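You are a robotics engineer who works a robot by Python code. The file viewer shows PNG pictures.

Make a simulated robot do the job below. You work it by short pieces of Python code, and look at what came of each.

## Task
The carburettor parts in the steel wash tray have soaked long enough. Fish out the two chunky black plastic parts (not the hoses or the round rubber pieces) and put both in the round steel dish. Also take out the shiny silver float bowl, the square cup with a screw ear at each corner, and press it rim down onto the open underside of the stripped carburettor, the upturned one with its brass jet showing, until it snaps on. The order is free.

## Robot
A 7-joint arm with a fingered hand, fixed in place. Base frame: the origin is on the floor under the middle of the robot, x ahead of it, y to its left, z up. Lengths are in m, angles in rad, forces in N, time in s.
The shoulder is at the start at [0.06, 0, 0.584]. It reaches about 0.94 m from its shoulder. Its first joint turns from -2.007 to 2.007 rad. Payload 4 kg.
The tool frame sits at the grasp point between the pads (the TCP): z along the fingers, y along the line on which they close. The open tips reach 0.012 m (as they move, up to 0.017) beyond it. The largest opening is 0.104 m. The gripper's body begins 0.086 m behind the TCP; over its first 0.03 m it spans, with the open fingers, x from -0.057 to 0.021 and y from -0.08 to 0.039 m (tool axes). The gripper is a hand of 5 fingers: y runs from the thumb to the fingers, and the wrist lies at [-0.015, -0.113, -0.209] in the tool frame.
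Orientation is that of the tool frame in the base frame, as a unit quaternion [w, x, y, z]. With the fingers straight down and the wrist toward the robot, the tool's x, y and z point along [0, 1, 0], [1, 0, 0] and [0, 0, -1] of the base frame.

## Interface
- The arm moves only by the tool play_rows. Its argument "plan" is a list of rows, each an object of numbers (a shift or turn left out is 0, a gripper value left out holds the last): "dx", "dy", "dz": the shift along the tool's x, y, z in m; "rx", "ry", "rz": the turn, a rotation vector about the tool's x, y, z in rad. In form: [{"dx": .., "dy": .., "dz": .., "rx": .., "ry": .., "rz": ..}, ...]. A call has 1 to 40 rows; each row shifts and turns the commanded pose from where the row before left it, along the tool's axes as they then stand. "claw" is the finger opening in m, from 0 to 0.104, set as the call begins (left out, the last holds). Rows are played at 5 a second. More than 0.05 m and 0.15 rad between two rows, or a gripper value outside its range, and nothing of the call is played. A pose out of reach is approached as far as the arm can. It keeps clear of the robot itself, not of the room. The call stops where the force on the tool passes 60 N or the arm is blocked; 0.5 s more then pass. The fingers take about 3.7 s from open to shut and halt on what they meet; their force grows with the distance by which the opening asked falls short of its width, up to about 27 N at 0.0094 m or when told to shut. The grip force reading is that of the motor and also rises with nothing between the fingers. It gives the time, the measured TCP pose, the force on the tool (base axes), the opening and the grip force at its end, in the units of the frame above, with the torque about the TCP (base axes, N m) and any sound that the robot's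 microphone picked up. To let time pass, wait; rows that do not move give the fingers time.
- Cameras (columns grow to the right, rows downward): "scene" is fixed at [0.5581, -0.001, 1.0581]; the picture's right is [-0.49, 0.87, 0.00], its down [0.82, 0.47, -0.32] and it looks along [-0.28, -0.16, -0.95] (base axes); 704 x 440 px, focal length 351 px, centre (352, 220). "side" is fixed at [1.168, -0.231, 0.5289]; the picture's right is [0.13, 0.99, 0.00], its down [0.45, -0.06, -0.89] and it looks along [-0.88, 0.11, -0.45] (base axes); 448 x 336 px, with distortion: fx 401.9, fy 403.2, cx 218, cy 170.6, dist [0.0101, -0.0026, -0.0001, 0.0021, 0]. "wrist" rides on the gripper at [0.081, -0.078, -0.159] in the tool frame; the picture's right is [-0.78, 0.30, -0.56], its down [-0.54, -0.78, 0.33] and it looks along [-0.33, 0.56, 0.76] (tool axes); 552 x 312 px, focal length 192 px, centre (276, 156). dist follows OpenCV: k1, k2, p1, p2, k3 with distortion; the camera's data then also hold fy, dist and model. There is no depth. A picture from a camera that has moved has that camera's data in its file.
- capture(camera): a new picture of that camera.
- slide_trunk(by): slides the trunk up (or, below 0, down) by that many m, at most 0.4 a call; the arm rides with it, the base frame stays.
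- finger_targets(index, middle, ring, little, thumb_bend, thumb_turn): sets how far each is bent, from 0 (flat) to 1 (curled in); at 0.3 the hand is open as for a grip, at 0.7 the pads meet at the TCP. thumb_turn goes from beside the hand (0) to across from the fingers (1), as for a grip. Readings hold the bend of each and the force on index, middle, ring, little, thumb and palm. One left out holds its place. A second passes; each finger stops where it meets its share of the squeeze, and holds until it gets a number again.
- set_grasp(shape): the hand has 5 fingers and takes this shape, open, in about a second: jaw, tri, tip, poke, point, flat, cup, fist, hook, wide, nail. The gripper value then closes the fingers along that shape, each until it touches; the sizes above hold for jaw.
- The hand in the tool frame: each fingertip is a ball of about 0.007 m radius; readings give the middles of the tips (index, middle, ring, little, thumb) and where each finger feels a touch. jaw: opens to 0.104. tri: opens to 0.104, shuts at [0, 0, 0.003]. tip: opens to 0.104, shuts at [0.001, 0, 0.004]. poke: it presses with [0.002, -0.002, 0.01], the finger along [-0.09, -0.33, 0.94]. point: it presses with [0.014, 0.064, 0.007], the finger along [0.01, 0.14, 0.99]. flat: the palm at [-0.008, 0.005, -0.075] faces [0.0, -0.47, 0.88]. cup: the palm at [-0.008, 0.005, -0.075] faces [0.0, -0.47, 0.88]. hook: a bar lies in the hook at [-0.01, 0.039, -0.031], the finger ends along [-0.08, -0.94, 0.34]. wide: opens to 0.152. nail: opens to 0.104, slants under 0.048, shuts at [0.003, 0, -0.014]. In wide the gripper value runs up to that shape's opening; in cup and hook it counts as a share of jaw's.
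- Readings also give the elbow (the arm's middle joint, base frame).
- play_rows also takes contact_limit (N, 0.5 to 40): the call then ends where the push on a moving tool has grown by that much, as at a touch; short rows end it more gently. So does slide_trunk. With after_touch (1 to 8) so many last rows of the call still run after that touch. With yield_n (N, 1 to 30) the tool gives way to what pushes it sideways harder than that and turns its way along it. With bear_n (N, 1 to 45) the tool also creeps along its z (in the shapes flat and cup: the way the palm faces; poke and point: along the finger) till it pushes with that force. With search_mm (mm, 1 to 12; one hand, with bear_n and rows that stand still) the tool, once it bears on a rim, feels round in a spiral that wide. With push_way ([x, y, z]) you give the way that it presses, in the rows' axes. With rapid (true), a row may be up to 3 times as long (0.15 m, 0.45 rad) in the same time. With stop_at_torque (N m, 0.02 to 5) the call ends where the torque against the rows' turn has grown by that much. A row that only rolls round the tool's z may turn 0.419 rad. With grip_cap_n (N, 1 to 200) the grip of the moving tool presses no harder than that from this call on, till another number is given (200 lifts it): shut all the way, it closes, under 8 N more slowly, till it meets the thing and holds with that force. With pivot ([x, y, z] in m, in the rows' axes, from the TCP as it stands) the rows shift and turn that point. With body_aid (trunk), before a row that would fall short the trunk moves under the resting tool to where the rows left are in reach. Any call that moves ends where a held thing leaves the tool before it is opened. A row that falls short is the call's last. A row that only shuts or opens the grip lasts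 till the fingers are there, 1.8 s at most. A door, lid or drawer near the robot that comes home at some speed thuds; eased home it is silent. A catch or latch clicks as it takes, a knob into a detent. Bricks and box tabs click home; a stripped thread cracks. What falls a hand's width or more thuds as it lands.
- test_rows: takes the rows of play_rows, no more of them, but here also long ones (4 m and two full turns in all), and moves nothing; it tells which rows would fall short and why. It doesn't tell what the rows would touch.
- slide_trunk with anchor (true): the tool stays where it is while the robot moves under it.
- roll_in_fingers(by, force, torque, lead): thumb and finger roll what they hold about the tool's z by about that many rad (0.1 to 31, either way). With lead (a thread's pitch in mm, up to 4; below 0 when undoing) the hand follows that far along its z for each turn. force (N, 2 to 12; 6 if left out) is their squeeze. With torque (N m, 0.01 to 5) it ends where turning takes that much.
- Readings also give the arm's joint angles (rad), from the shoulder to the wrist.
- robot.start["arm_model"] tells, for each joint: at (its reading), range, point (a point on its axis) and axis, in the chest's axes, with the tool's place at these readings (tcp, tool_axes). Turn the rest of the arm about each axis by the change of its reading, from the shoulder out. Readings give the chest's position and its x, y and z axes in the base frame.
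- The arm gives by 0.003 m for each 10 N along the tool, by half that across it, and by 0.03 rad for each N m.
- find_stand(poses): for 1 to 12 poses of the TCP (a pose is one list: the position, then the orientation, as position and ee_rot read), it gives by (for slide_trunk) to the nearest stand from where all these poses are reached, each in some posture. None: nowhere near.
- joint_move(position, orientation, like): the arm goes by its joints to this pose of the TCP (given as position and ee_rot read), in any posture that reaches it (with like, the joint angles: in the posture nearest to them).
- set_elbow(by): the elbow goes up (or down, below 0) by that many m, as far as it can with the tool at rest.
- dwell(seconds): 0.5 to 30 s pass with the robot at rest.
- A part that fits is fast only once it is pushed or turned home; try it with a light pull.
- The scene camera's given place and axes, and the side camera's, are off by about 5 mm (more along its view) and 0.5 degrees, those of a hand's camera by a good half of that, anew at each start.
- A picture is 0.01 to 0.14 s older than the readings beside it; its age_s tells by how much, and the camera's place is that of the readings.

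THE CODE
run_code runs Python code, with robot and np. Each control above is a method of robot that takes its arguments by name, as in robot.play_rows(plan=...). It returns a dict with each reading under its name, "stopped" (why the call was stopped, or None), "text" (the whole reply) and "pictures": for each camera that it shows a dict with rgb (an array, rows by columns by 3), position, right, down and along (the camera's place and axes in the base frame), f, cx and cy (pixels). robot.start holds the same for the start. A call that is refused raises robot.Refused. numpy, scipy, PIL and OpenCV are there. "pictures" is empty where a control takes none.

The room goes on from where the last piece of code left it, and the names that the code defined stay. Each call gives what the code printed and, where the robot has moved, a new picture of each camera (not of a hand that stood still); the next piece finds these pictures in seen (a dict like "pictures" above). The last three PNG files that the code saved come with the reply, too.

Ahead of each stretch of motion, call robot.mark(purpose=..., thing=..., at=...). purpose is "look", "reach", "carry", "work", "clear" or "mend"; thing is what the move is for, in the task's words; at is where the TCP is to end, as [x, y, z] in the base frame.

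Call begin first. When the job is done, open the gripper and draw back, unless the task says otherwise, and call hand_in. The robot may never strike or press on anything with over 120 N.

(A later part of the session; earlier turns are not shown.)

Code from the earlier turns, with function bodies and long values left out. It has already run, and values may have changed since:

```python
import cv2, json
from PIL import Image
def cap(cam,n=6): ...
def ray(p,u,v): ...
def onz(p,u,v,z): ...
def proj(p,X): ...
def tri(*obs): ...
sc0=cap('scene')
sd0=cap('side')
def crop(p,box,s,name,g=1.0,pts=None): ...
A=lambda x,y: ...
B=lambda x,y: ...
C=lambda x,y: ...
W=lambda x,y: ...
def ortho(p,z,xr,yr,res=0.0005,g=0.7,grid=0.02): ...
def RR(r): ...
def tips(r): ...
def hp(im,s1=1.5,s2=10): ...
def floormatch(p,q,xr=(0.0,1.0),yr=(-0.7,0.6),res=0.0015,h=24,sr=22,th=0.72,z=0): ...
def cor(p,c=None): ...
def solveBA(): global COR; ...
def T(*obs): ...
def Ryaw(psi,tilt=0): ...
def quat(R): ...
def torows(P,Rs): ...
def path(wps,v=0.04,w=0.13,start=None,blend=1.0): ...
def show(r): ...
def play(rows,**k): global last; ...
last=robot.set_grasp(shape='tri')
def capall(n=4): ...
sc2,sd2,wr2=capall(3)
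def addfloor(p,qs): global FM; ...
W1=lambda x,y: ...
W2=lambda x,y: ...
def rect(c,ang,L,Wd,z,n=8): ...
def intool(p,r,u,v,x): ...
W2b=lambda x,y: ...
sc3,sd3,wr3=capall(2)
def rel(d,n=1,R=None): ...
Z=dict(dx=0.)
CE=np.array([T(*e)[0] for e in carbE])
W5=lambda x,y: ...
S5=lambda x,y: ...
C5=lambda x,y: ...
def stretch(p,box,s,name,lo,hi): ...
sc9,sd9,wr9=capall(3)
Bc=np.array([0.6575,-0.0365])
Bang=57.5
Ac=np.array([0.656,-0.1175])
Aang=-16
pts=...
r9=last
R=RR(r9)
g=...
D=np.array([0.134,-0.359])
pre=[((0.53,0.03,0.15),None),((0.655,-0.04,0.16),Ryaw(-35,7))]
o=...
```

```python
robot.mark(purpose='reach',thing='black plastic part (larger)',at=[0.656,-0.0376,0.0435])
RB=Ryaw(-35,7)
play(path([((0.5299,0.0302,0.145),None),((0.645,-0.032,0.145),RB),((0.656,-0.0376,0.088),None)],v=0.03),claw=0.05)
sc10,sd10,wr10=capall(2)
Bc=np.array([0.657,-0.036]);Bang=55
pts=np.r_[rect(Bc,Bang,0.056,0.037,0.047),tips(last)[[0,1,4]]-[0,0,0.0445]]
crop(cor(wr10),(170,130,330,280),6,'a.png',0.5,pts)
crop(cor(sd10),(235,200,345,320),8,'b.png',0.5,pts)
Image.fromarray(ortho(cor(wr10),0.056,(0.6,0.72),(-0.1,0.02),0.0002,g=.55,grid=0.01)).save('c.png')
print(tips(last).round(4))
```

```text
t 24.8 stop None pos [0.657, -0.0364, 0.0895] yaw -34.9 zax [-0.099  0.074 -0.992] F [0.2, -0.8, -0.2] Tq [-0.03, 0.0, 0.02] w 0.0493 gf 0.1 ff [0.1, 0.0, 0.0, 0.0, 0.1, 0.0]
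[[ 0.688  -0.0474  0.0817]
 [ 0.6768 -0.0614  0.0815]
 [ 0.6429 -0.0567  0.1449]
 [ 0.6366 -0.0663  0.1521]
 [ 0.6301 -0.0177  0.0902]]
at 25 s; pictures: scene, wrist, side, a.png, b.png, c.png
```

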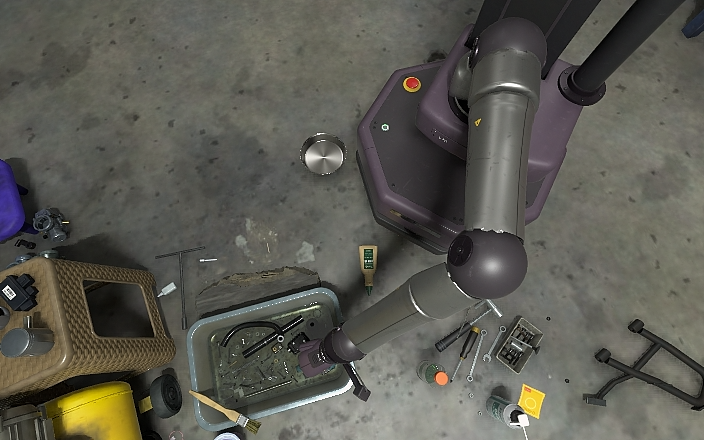

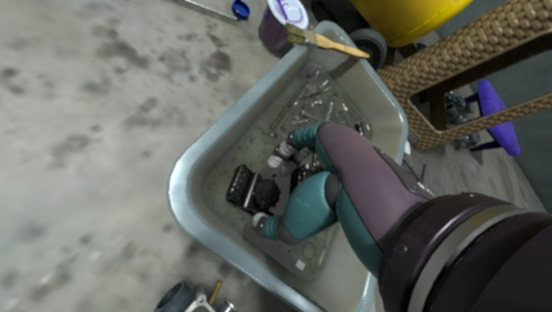

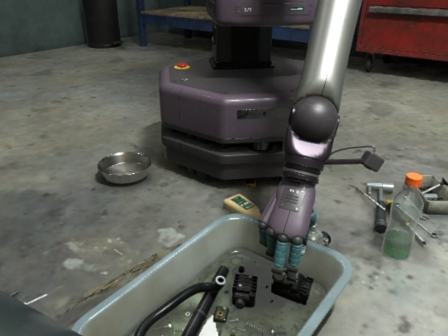

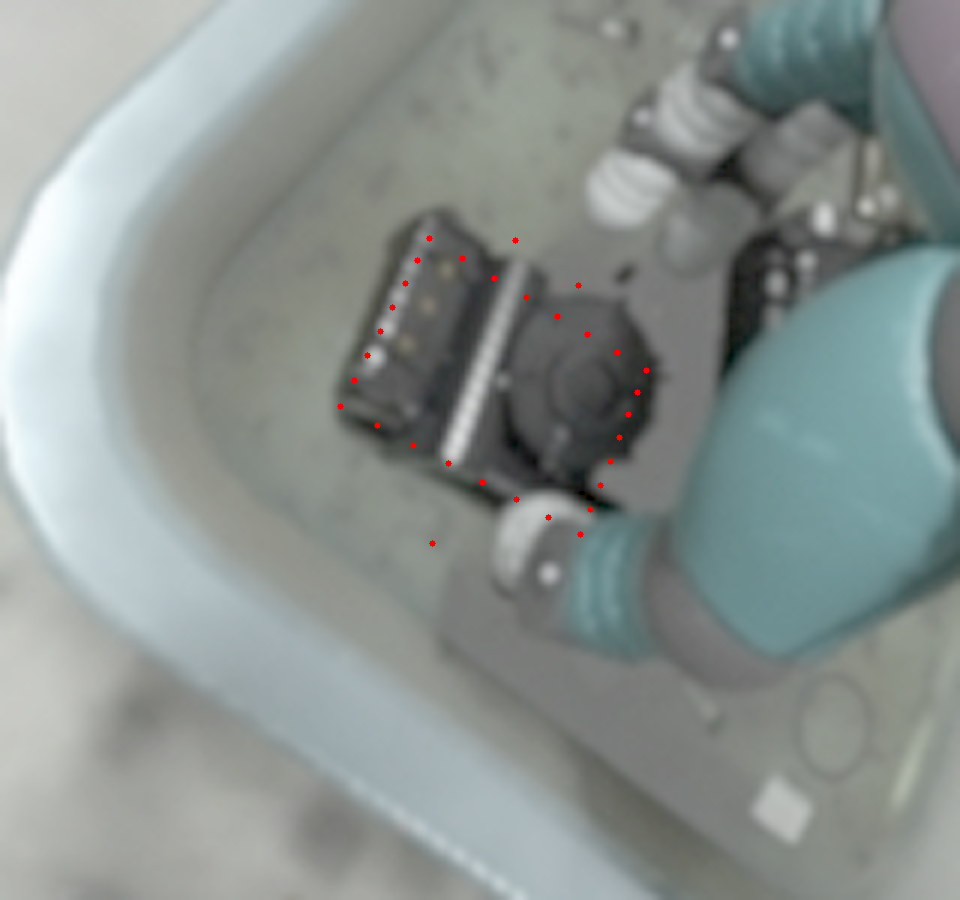

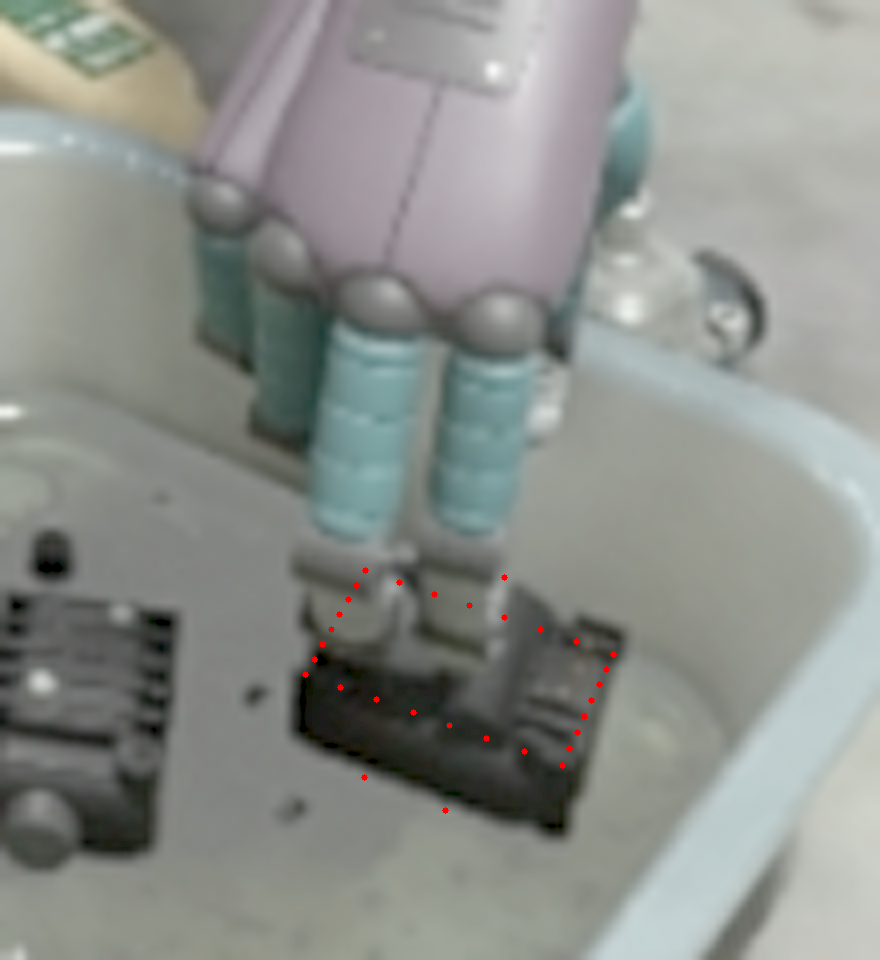

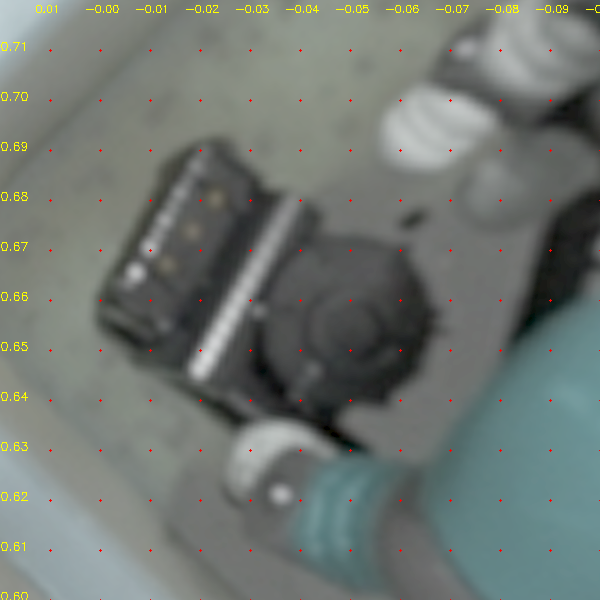

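```python
play(path([((0.6572,-0.0372,0.044),None)],v=0.012),contact_limit=4)
if last['stopped'] is None:
    play([Z]*4,claw=0.0,grip_cap_n=16)
print(last['text'])
sc11,sd11,wr11=capall(2)
crop(cor(wr11),(170,130,330,280),6,'a.png',0.5)
crop(cor(sd11),(235,200,345,320),8,'b.png',0.5)
```

```text
t 27.1 stop None pos [0.656, -0.0381, 0.0437] yaw -34.9 zax [-0.097  0.073 -0.993] F [-0.2, 0.2, 0.2] Tq [-0.04, -0.01, 0.0] w 0.0493 gf 0.1 ff [0.0, 0.1, 0.1, 0.0, 0.0, 0.0]
t 28.8 stop None pos [0.6557, -0.0382, 0.0435] yaw -34.9 zax [-0.097  0.078 -0.992] F [-0.2, -0.7, 0.2] Tq [0.02, -0.03, -0.01] w 0.0403 gf 16.0 ff [7.9, 6.5, 0.0, 0.0, 14.3, 0.0]
time: 28.8
position: [0.6557, -0.0382, 0.0435]
ee_rot: [-0.057, 0.885, 0.461, -0.025]
contact_force: [-0.2, -0.7, 0.2]
mean force: [-0.05, 0.0, 0.15]
torque: [0.02, -0.03, -0.01]
width: 0.0403
grasp_force: 16.0
shape: tri
bend: [0.54, 0.55, 1.0, 1.0, 0.55, 1.0]
finger forces: [7.9, 6.5, 0.0, 0.0, 14.3, 0.0]
fingertips: [[0.0098, 0.0279, 0.0043], [-0.0088, 0.0271, 0.0027], [-0.0253, -0.0078, -0.0628], [-0.0362, -0.0076, -0.0676], [0.0001, -0.0288, 0.0034]]
touch: [[0.0091, 0.023, 0.0042], [-0.0084, 0.0228, 0.0035], -, -, [-0.0002, -0.0244, 0.0019]]
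joint angles: [-0.29, 1.679, -0.518, 1.047, 0.618, 0.124, 0.44]
elbow: [0.3952, 0.1016, 0.5445]
joints allow a turn about the tool's z of: [0.873, -1.396]
trunk travel left (down, up): [-0.164, 0.826]
chest position: [0.0015, 0.0002, 0.585]
chest axes: [[1.0, 0.0, -0.0021], [0.0, 1.0, -0.0009], [0.0021, 0.0009, 1.0]]
at 29 s; pictures: scene, wrist, side, a.png, b.png
```

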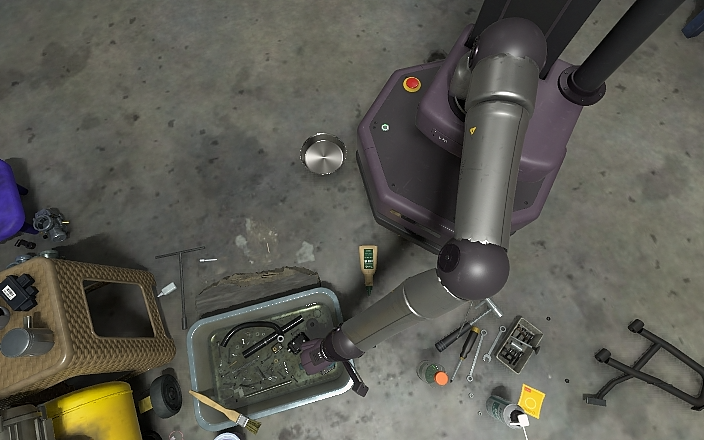

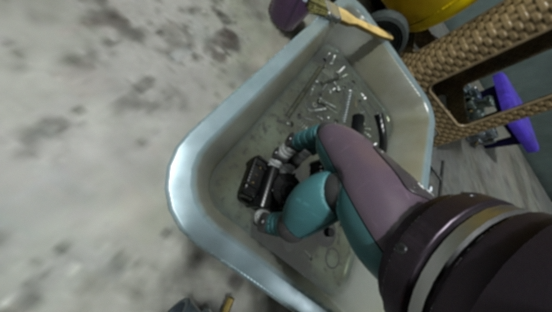

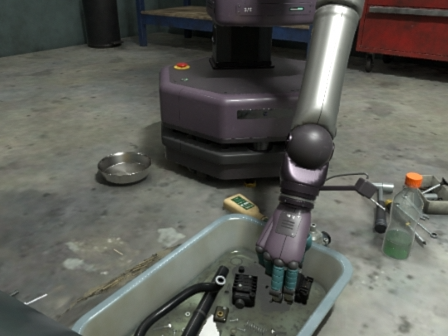

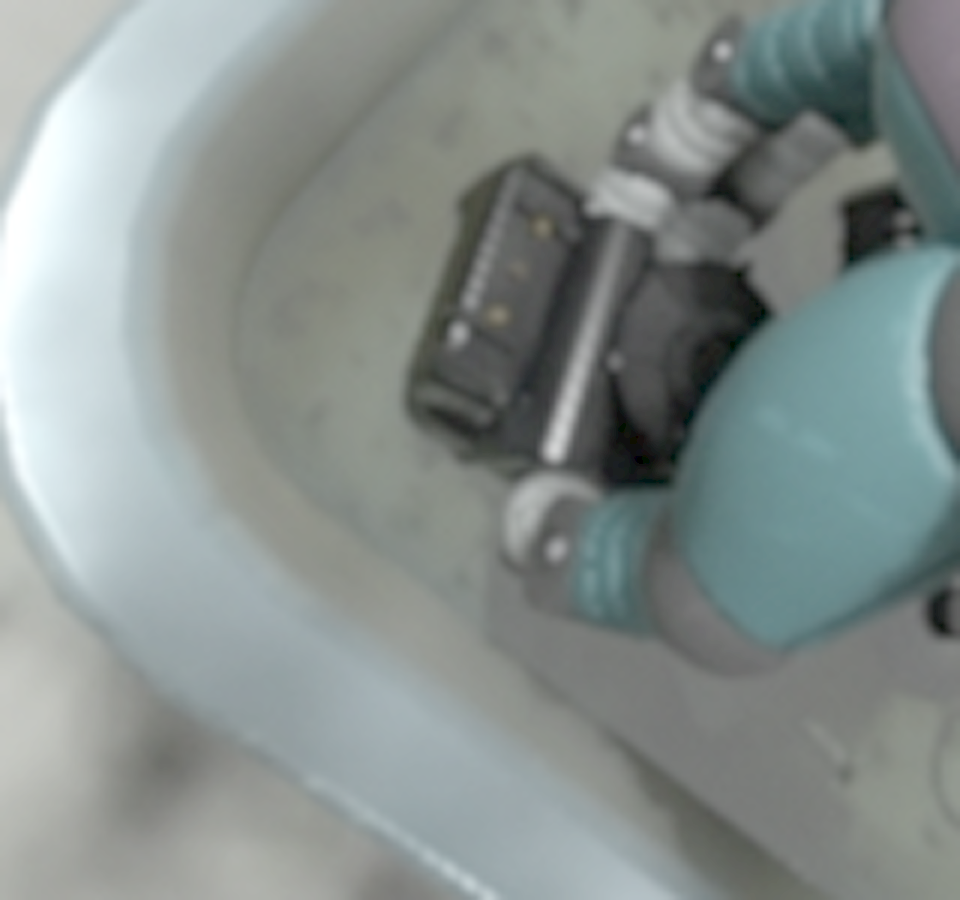

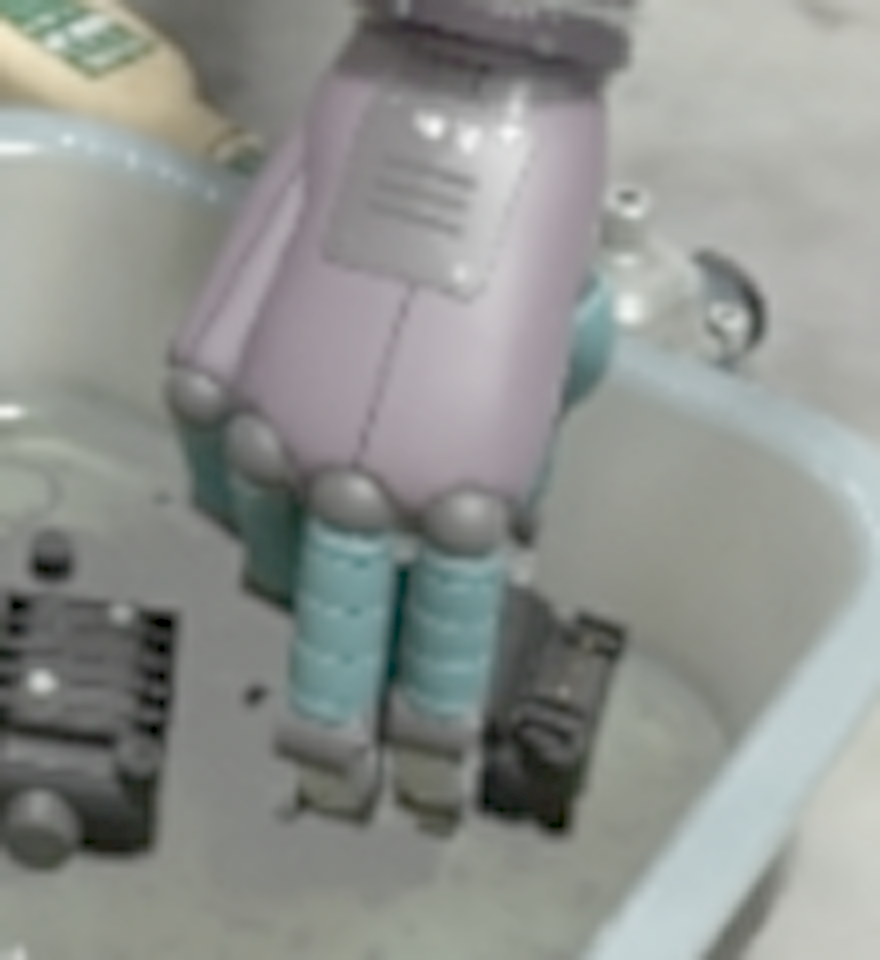

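```python
D=np.array([0.128,-0.362]);RB2=Ryaw(-18,7);u=np.array([np.cos(np.radians(-18)),np.sin(np.radians(-18))]);pB=D-0.019*u
robot.mark(purpose='carry',thing='black plastic part (larger)',at=[float(pB[0]),float(pB[1]),0.02])
rows=path([((0.657,-0.04,0.165),None),((0.38,-0.35,0.16),Ryaw(-24,7)),((*pB,0.115),RB2),((*pB,0.078),None)],v=0.036)
t=robot.test_rows(plan=rows+rel((0,0,-0.06),2,RB2))['text'];print(len(rows),t)
if t.startswith('every'):
    play(rows)
    sc12,sd12,wr12=capall(2)
    Image.fromarray(np.hstack([ortho(cor(wr12),z,(0.03,0.24),(-0.46,-0.26),0.0004,grid=.02) for z in (0.04,0.002)])).save('c.png')
    crop(cor(sd12),(80,90,180,200),8,'b.png',0.6,tips(last))
```

```text
25 every row is in reach
fingertips at the last pose, as now bent (base frame): [[0.14, -0.357, 0.011], [0.134, -0.373, 0.013], [0.104, -0.38, 0.082], [0.102, -0.391, 0.088], [0.084, -0.348, 0.019]]
t 34.6 stop None pos [0.1122, -0.3569, 0.0812] yaw -17.9 zax [-0.115  0.035 -0.993] F [-0.4, 1.0, -0.7] Tq [-0.01, -0.04, 0.0] w 0.0402 gf 15.9 ff [7.6, 6.6, 0.1, 0.0, 14.3, 0.1]
at 35 s; pictures: scene, wrist, side, c.png, b.png
```

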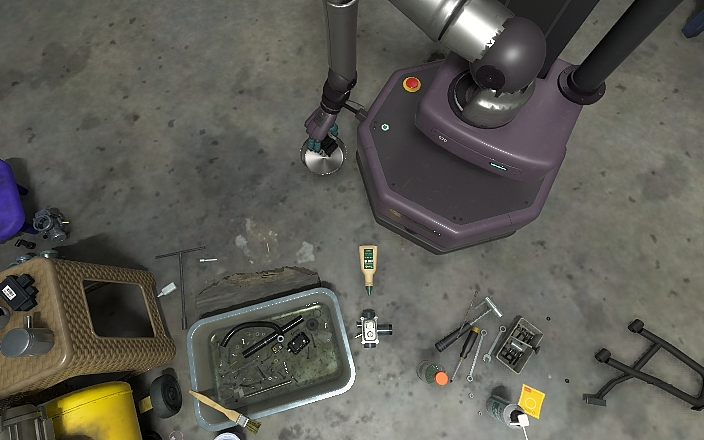

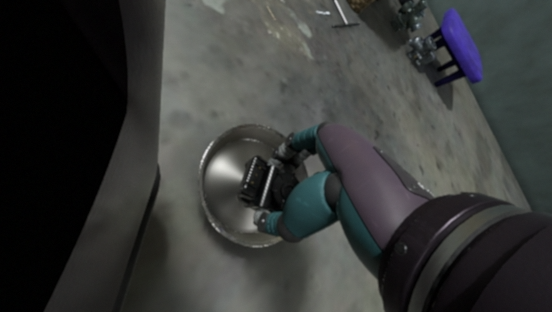

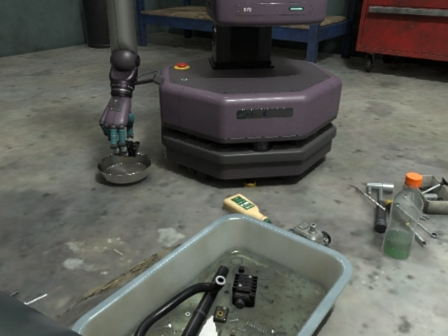

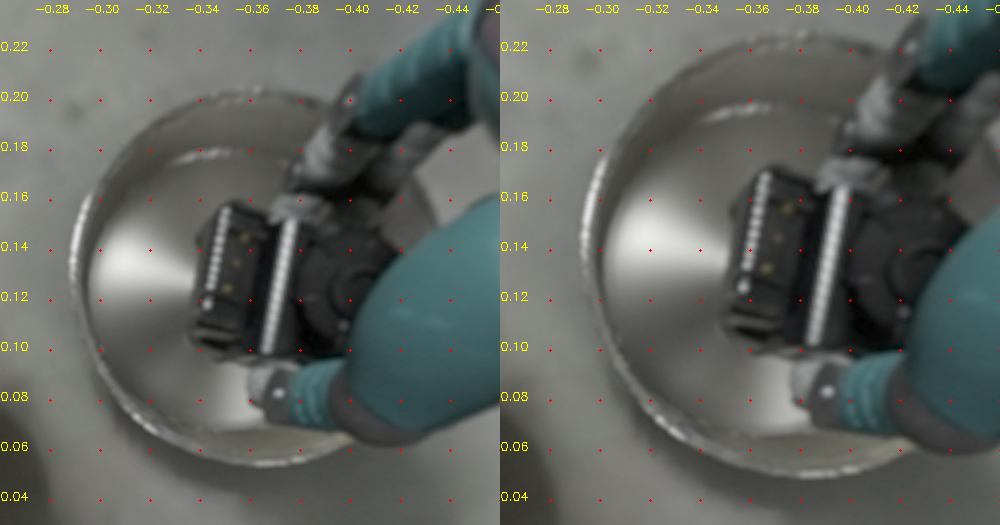

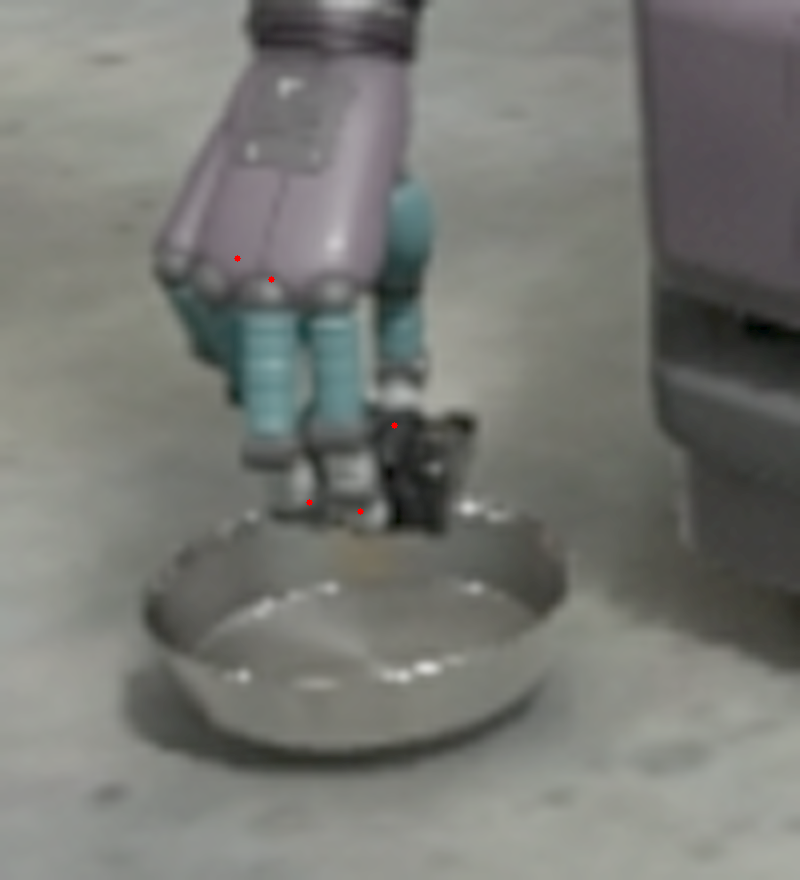

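```python
play(rel((0,0,-0.048),4)+rel((0,0,-0.018),6),contact_limit=2.5)
if last['position'][2]<0.026:
    robot.mark(purpose='clear',thing='black plastic part (larger)',at=[float(pB[0]),float(pB[1]),0.12])
    play([Z]*2,claw=0.052)
sc13,sd13,wr13=capall(2)
crop(cor(wr13),(170,90,350,280),5,'a.png',0.5)
Image.fromarray(ortho(cor(sc13),0.05,(0.58,0.74),(-0.22,-0.04),0.0002,g=.55,grid=0.01)).save('b.png')
crop(cor(sc13),(345,300,405,355),14,'c.png',0.8,CE)
```

```text
t 37.5 stop stopped in row 6: the force on the tool changed by as much as was asked; the commanded pose now lies on the row's line, as far along as the tool got pos [0.1121, -0.3574, 0.0322] yaw -17.9 zax [-0.115  0.032 -0.993] F [-0.1, 0.0, 0.2] Tq [0.0, -0.01, 0.03] w 0.0399 gf 15.8 ff [8.3, 6.6, 0.0, 0.0, 15.0, 0.0]
at 38 s; pictures: scene, wrist, side, a.png, b.png, c.png
```

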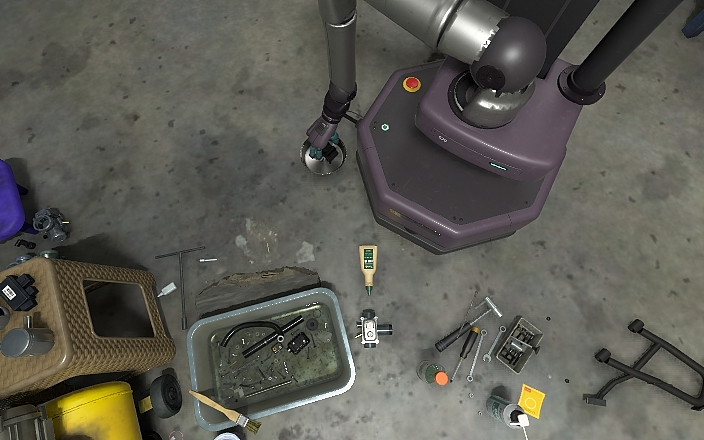

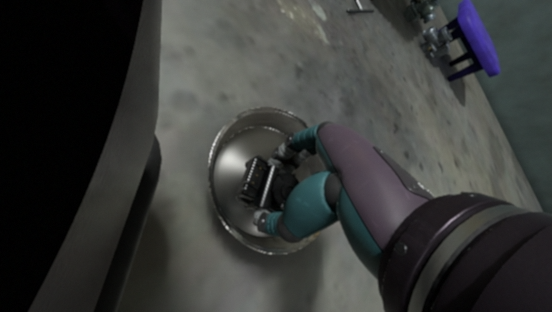

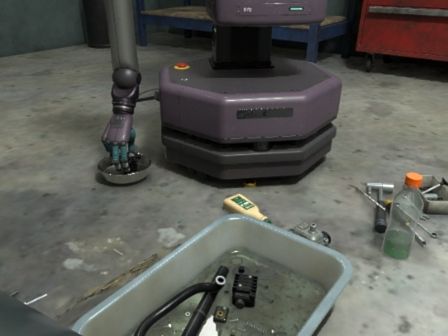

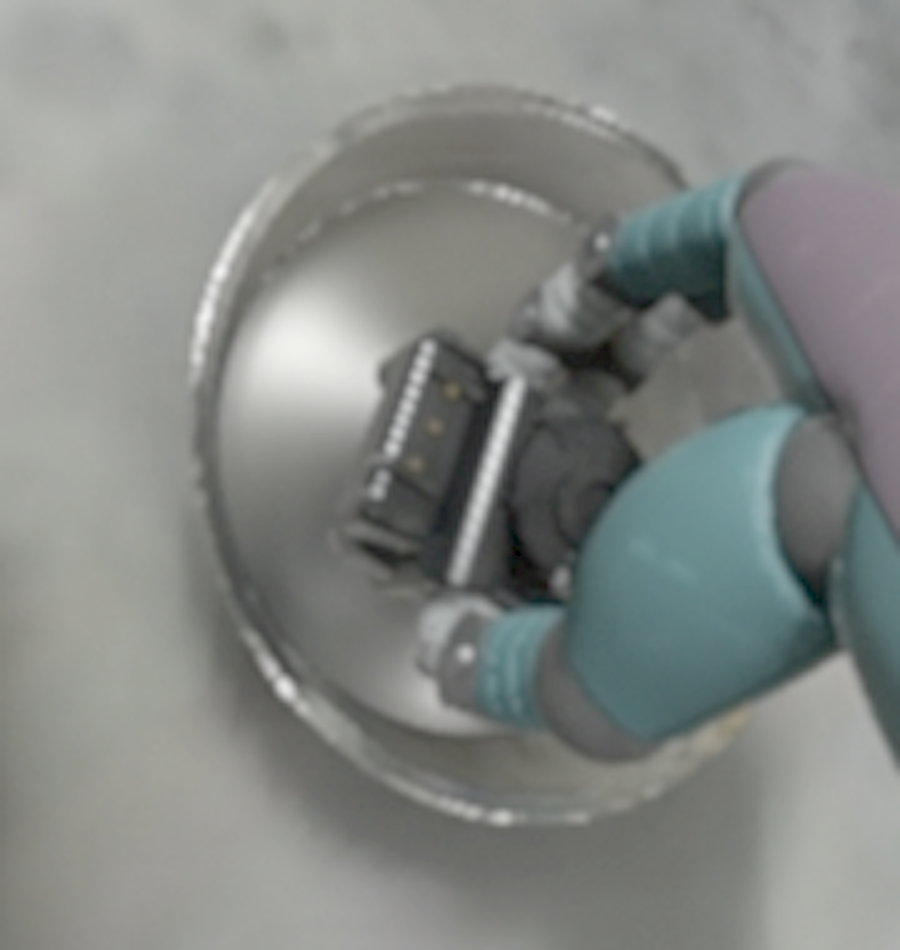

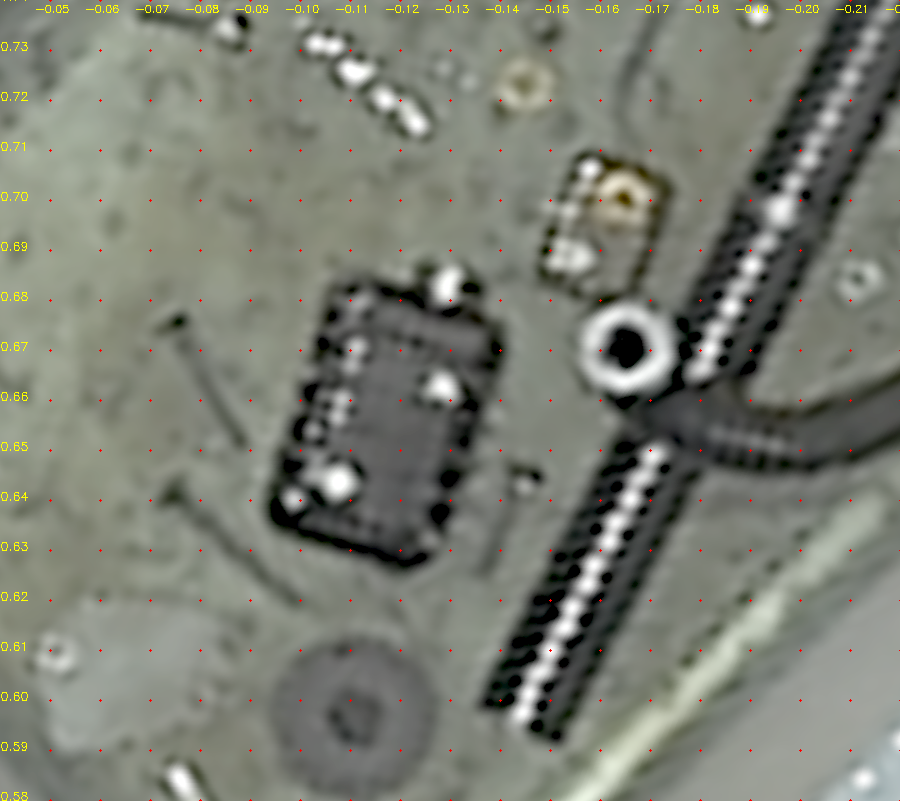

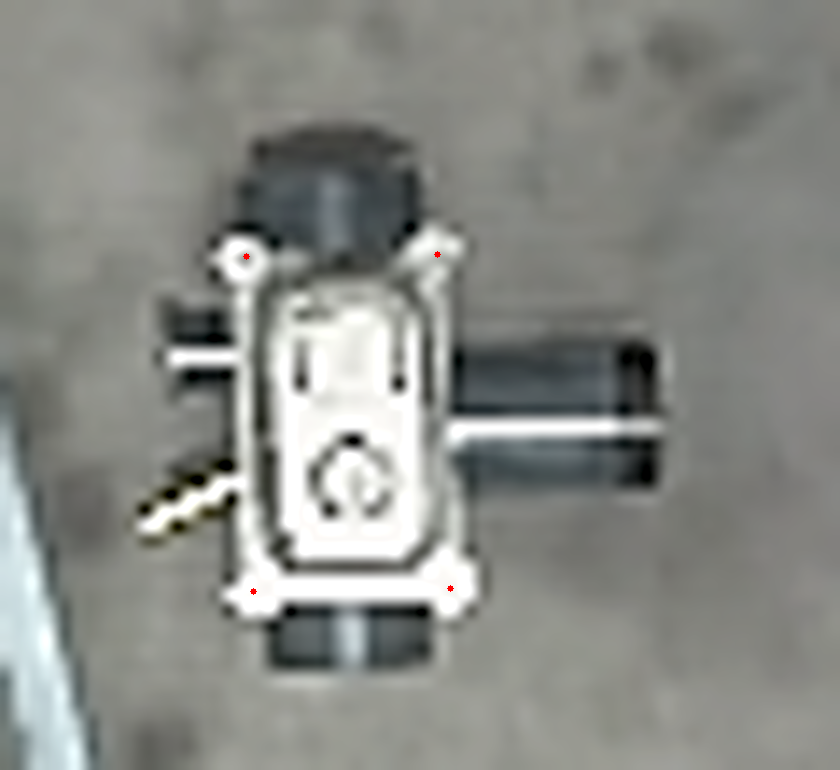

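```python
print(last['text'])
print('cam',cor(wr13)['position'])
crop(cor(sd13),(90,60,190,195),7,'a.png',0.5,[cor(wr13)['position']])
crop(cor(sc13),(290,80,400,190),8,'b.png',0.5,[cor(wr13)['position']])
Image.fromarray(np.hstack([ortho(cor(sc0),0.23,(-0.15,0.3),(-0.35,-0.05),0.0006,grid=.05),ortho(cor(wr13),0.13,(-0.15,0.3),(-0.35,-0.05),0.0006,g=0.4,grid=.05)])).save('c.png')
```

```text
time: 37.5
position: [0.1121, -0.3574, 0.0322]
ee_rot: [-0.047, 0.807, 0.588, -0.037]
contact_force: [-0.1, 0.0, 0.2]
torque: [0.0, -0.01, 0.03]
width: 0.0399
grasp_force: 15.8
shape: tri
bend: [0.54, 0.55, 1.0, 1.0, 0.55, 1.0]
finger forces: [8.3, 6.6, 0.0, 0.0, 15.0, 0.0]
fingertips: [[0.009, 0.0271, 0.0045], [-0.0088, 0.0271, 0.0027], [-0.0245, -0.0048, -0.0648], [-0.0366, -0.0063, -0.0709], [0.0001, -0.0288, 0.0034]]
touch: [[0.0093, 0.0232, 0.005], [-0.0087, 0.0217, 0.0038], -, -, [0.0002, -0.0239, 0.0026]]
joint angles: [1.676, 1.513, 0.0, 1.639, -1.34, -0.529, -0.03]
elbow: [0.023, -0.3469, 0.6011]
joints allow a turn about the tool's z of: [0.175, -4.363]
trunk travel left (down, up): [-0.164, 0.826]
chest position: [-0.0015, 0.0008, 0.5829]
chest axes: [[1.0, 0.0, 0.0002], [0.0, 1.0, 0.0011], [-0.0002, -0.0011, 1.0]]
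stopped in row 6: the force on the tool changed by as much as was asked; the commanded pose now lies on the row's line, as far along as the tool got
cam [ 0.08090978 -0.26230671  0.20676773]
at 38 s; pictures: a.png, b.png, c.png
```

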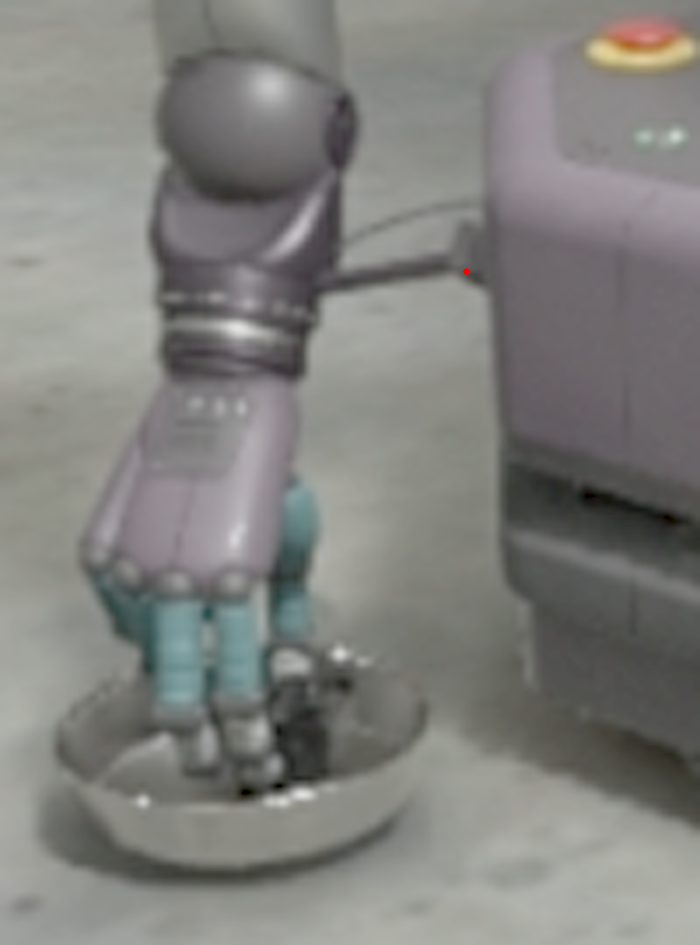

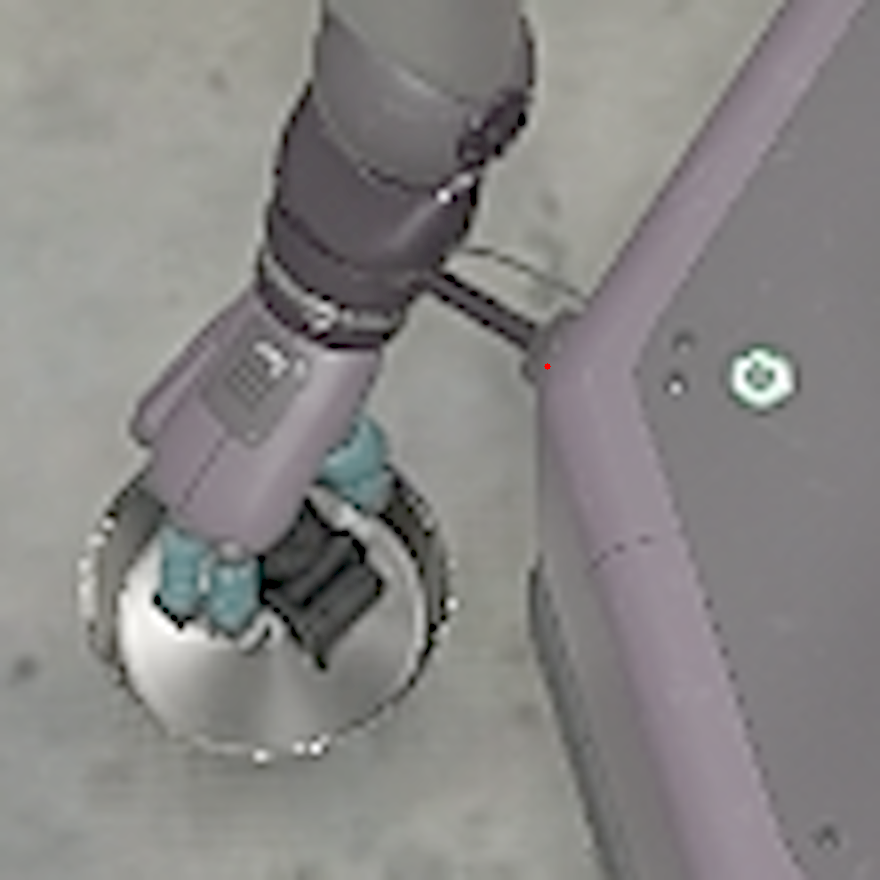

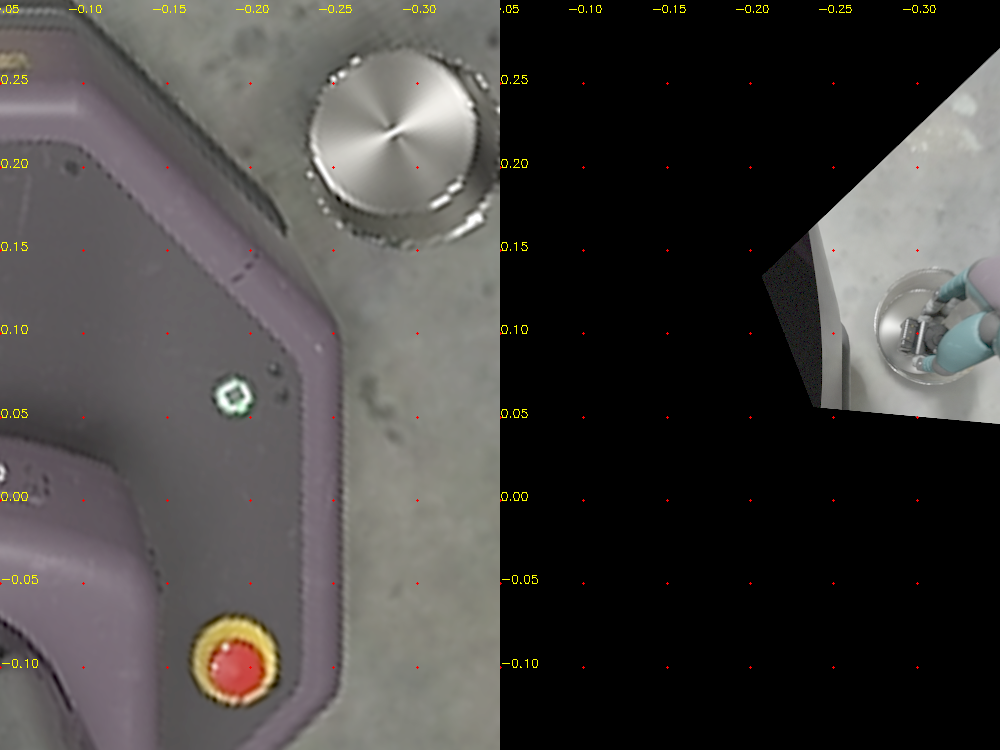

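```python
robot.mark(purpose='carry',thing='black plastic part (larger)',at=[0.111,-0.364,0.021])
RB3=Ryaw(3,7)
rows=path([((0.111,-0.364,0.027),RB3)],v=0.004,w=0.08)+rel((0,0,-0.014),7,RB3)
t=robot.test_rows(plan=rows)['text'];print(t)
if t.startswith('every'):
    play(rows,contact_limit=3.5)
    sc14,sd14,wr14=capall(2)
    crop(cor(sd14),(90,60,190,195),7,'a.png',0.5)
    crop(cor(wr14),(170,90,350,280),5,'b.png',0.5)
```

```text
every row is in reach
fingertips at the last pose, as now bent (base frame): [[0.136, -0.353, 0.005], [0.137, -0.371, 0.006], [0.114, -0.388, 0.077], [0.114, -0.4, 0.083], [0.081, -0.365, 0.013]]
t 39.0 stop stopped in row 5: the force on the tool changed by as much as was asked; the commanded pose now lies on the row's line, as far along as the tool got pos [0.1102, -0.3601, 0.0333] yaw -9.4 zax [-0.116  0.017 -0.993] F [-0.6, -0.3, 1.2] Tq [-0.02, -0.01, -0.02] w 0.0403 gf 15.7 ff [8.4, 7.2, 0.1, 0.0, 15.8, 0.0]
at 39 s; pictures: scene, wrist, side, a.png, b.png
```

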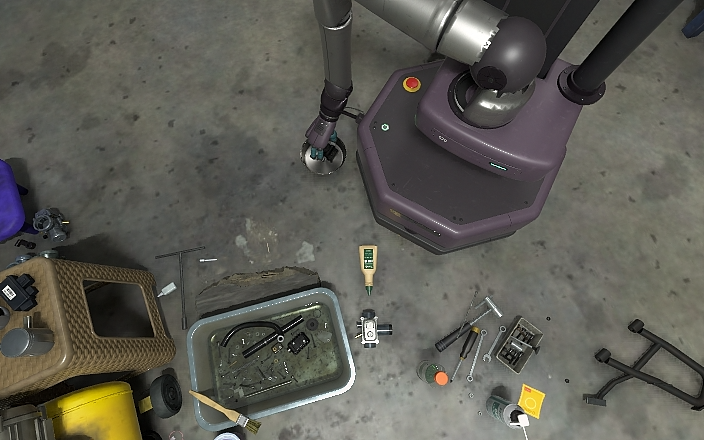

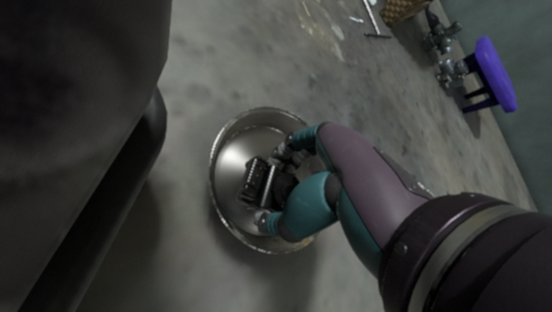

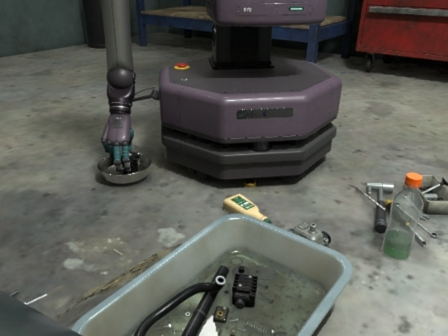

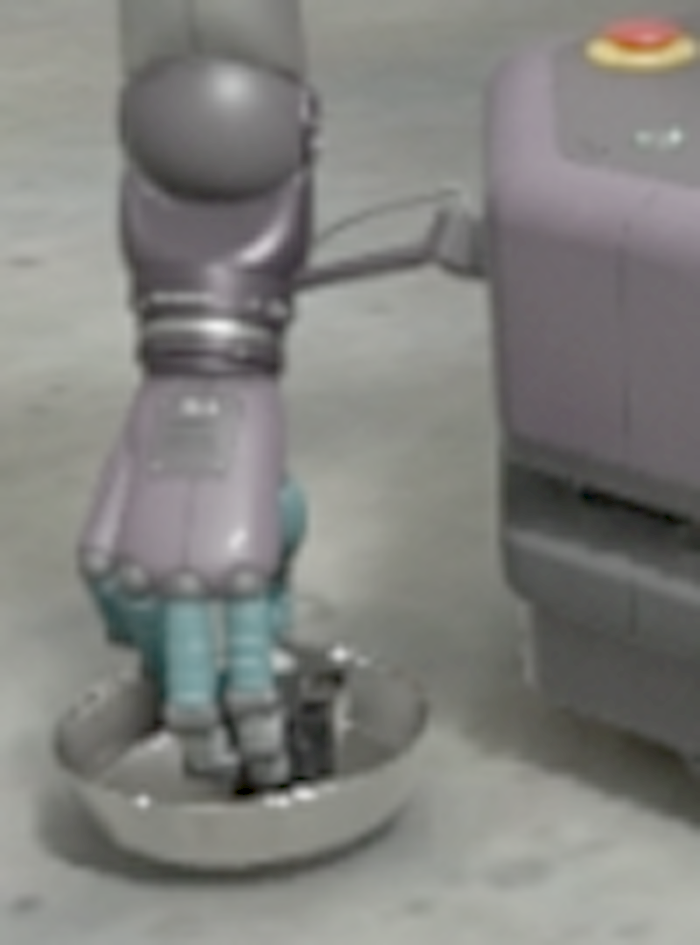

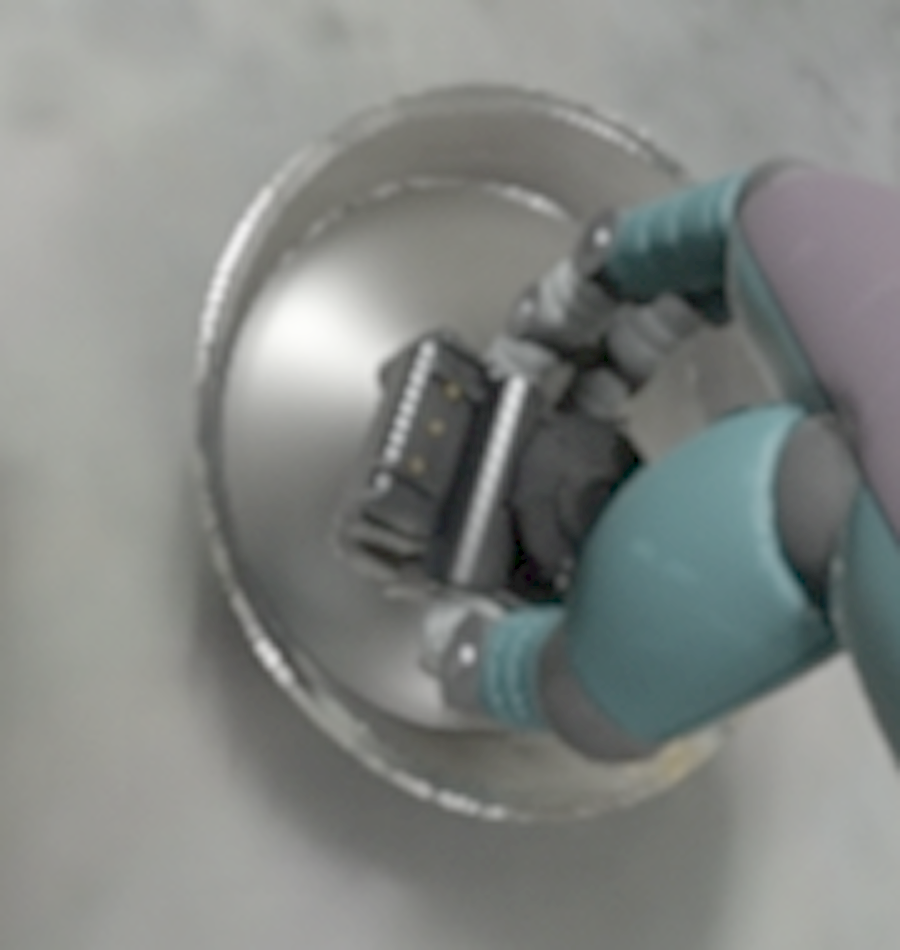

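```python
robot.mark(purpose='clear',thing='black plastic part (larger)',at=[0.112,-0.364,0.12])
play([Z]*2,claw=0.053)
sc15,sd15,wr15=capall(2)
Image.fromarray(np.hstack([(255*(cv2.resize(p['rgb'][100:270,195:330],None,fx=5,fy=5,interpolation=cv2.INTER_CUBIC)/255.)**.5).astype(np.uint8) for p in (wr14,wr15)])).save('a.png')
crop(cor(sd15),(90,60,190,195),7,'b.png',0.5)
RA=Ryaw(73,7);pA=np.array([0.6555,-0.1175])-0.003*np.array([0.956,-0.292])
p=last['position']
rowsA=path([((p[0],p[1]-0.002,0.125),Ryaw(-4,7)),((0.38,-0.37,0.17),Ryaw(25,7)),((*pA,0.16),RA),((*pA,0.098),None)],v=0.038)
print(len(rowsA),robot.test_rows(plan=rowsA+rel((0,0,-0.054),3,RA))['text'])
```

```text
t 40.6 stop None pos [0.1102, -0.3602, 0.0329] yaw -9.4 zax [-0.116  0.017 -0.993] F [0.3, 0.1, 0.2] Tq [0.0, 0.01, 0.0] w 0.0532 gf 0.1 ff [0.0, 0.1, 0.1, 0.0, 0.0, 0.0]
23 every row is in reach
fingertips at the last pose, as now bent (base frame): [[0.654, -0.08, 0.033], [0.671, -0.085, 0.033], [0.677, -0.122, 0.097], [0.688, -0.125, 0.103], [0.643, -0.148, 0.042]]
at 41 s; pictures: scene, wrist, side, a.png, b.png
```

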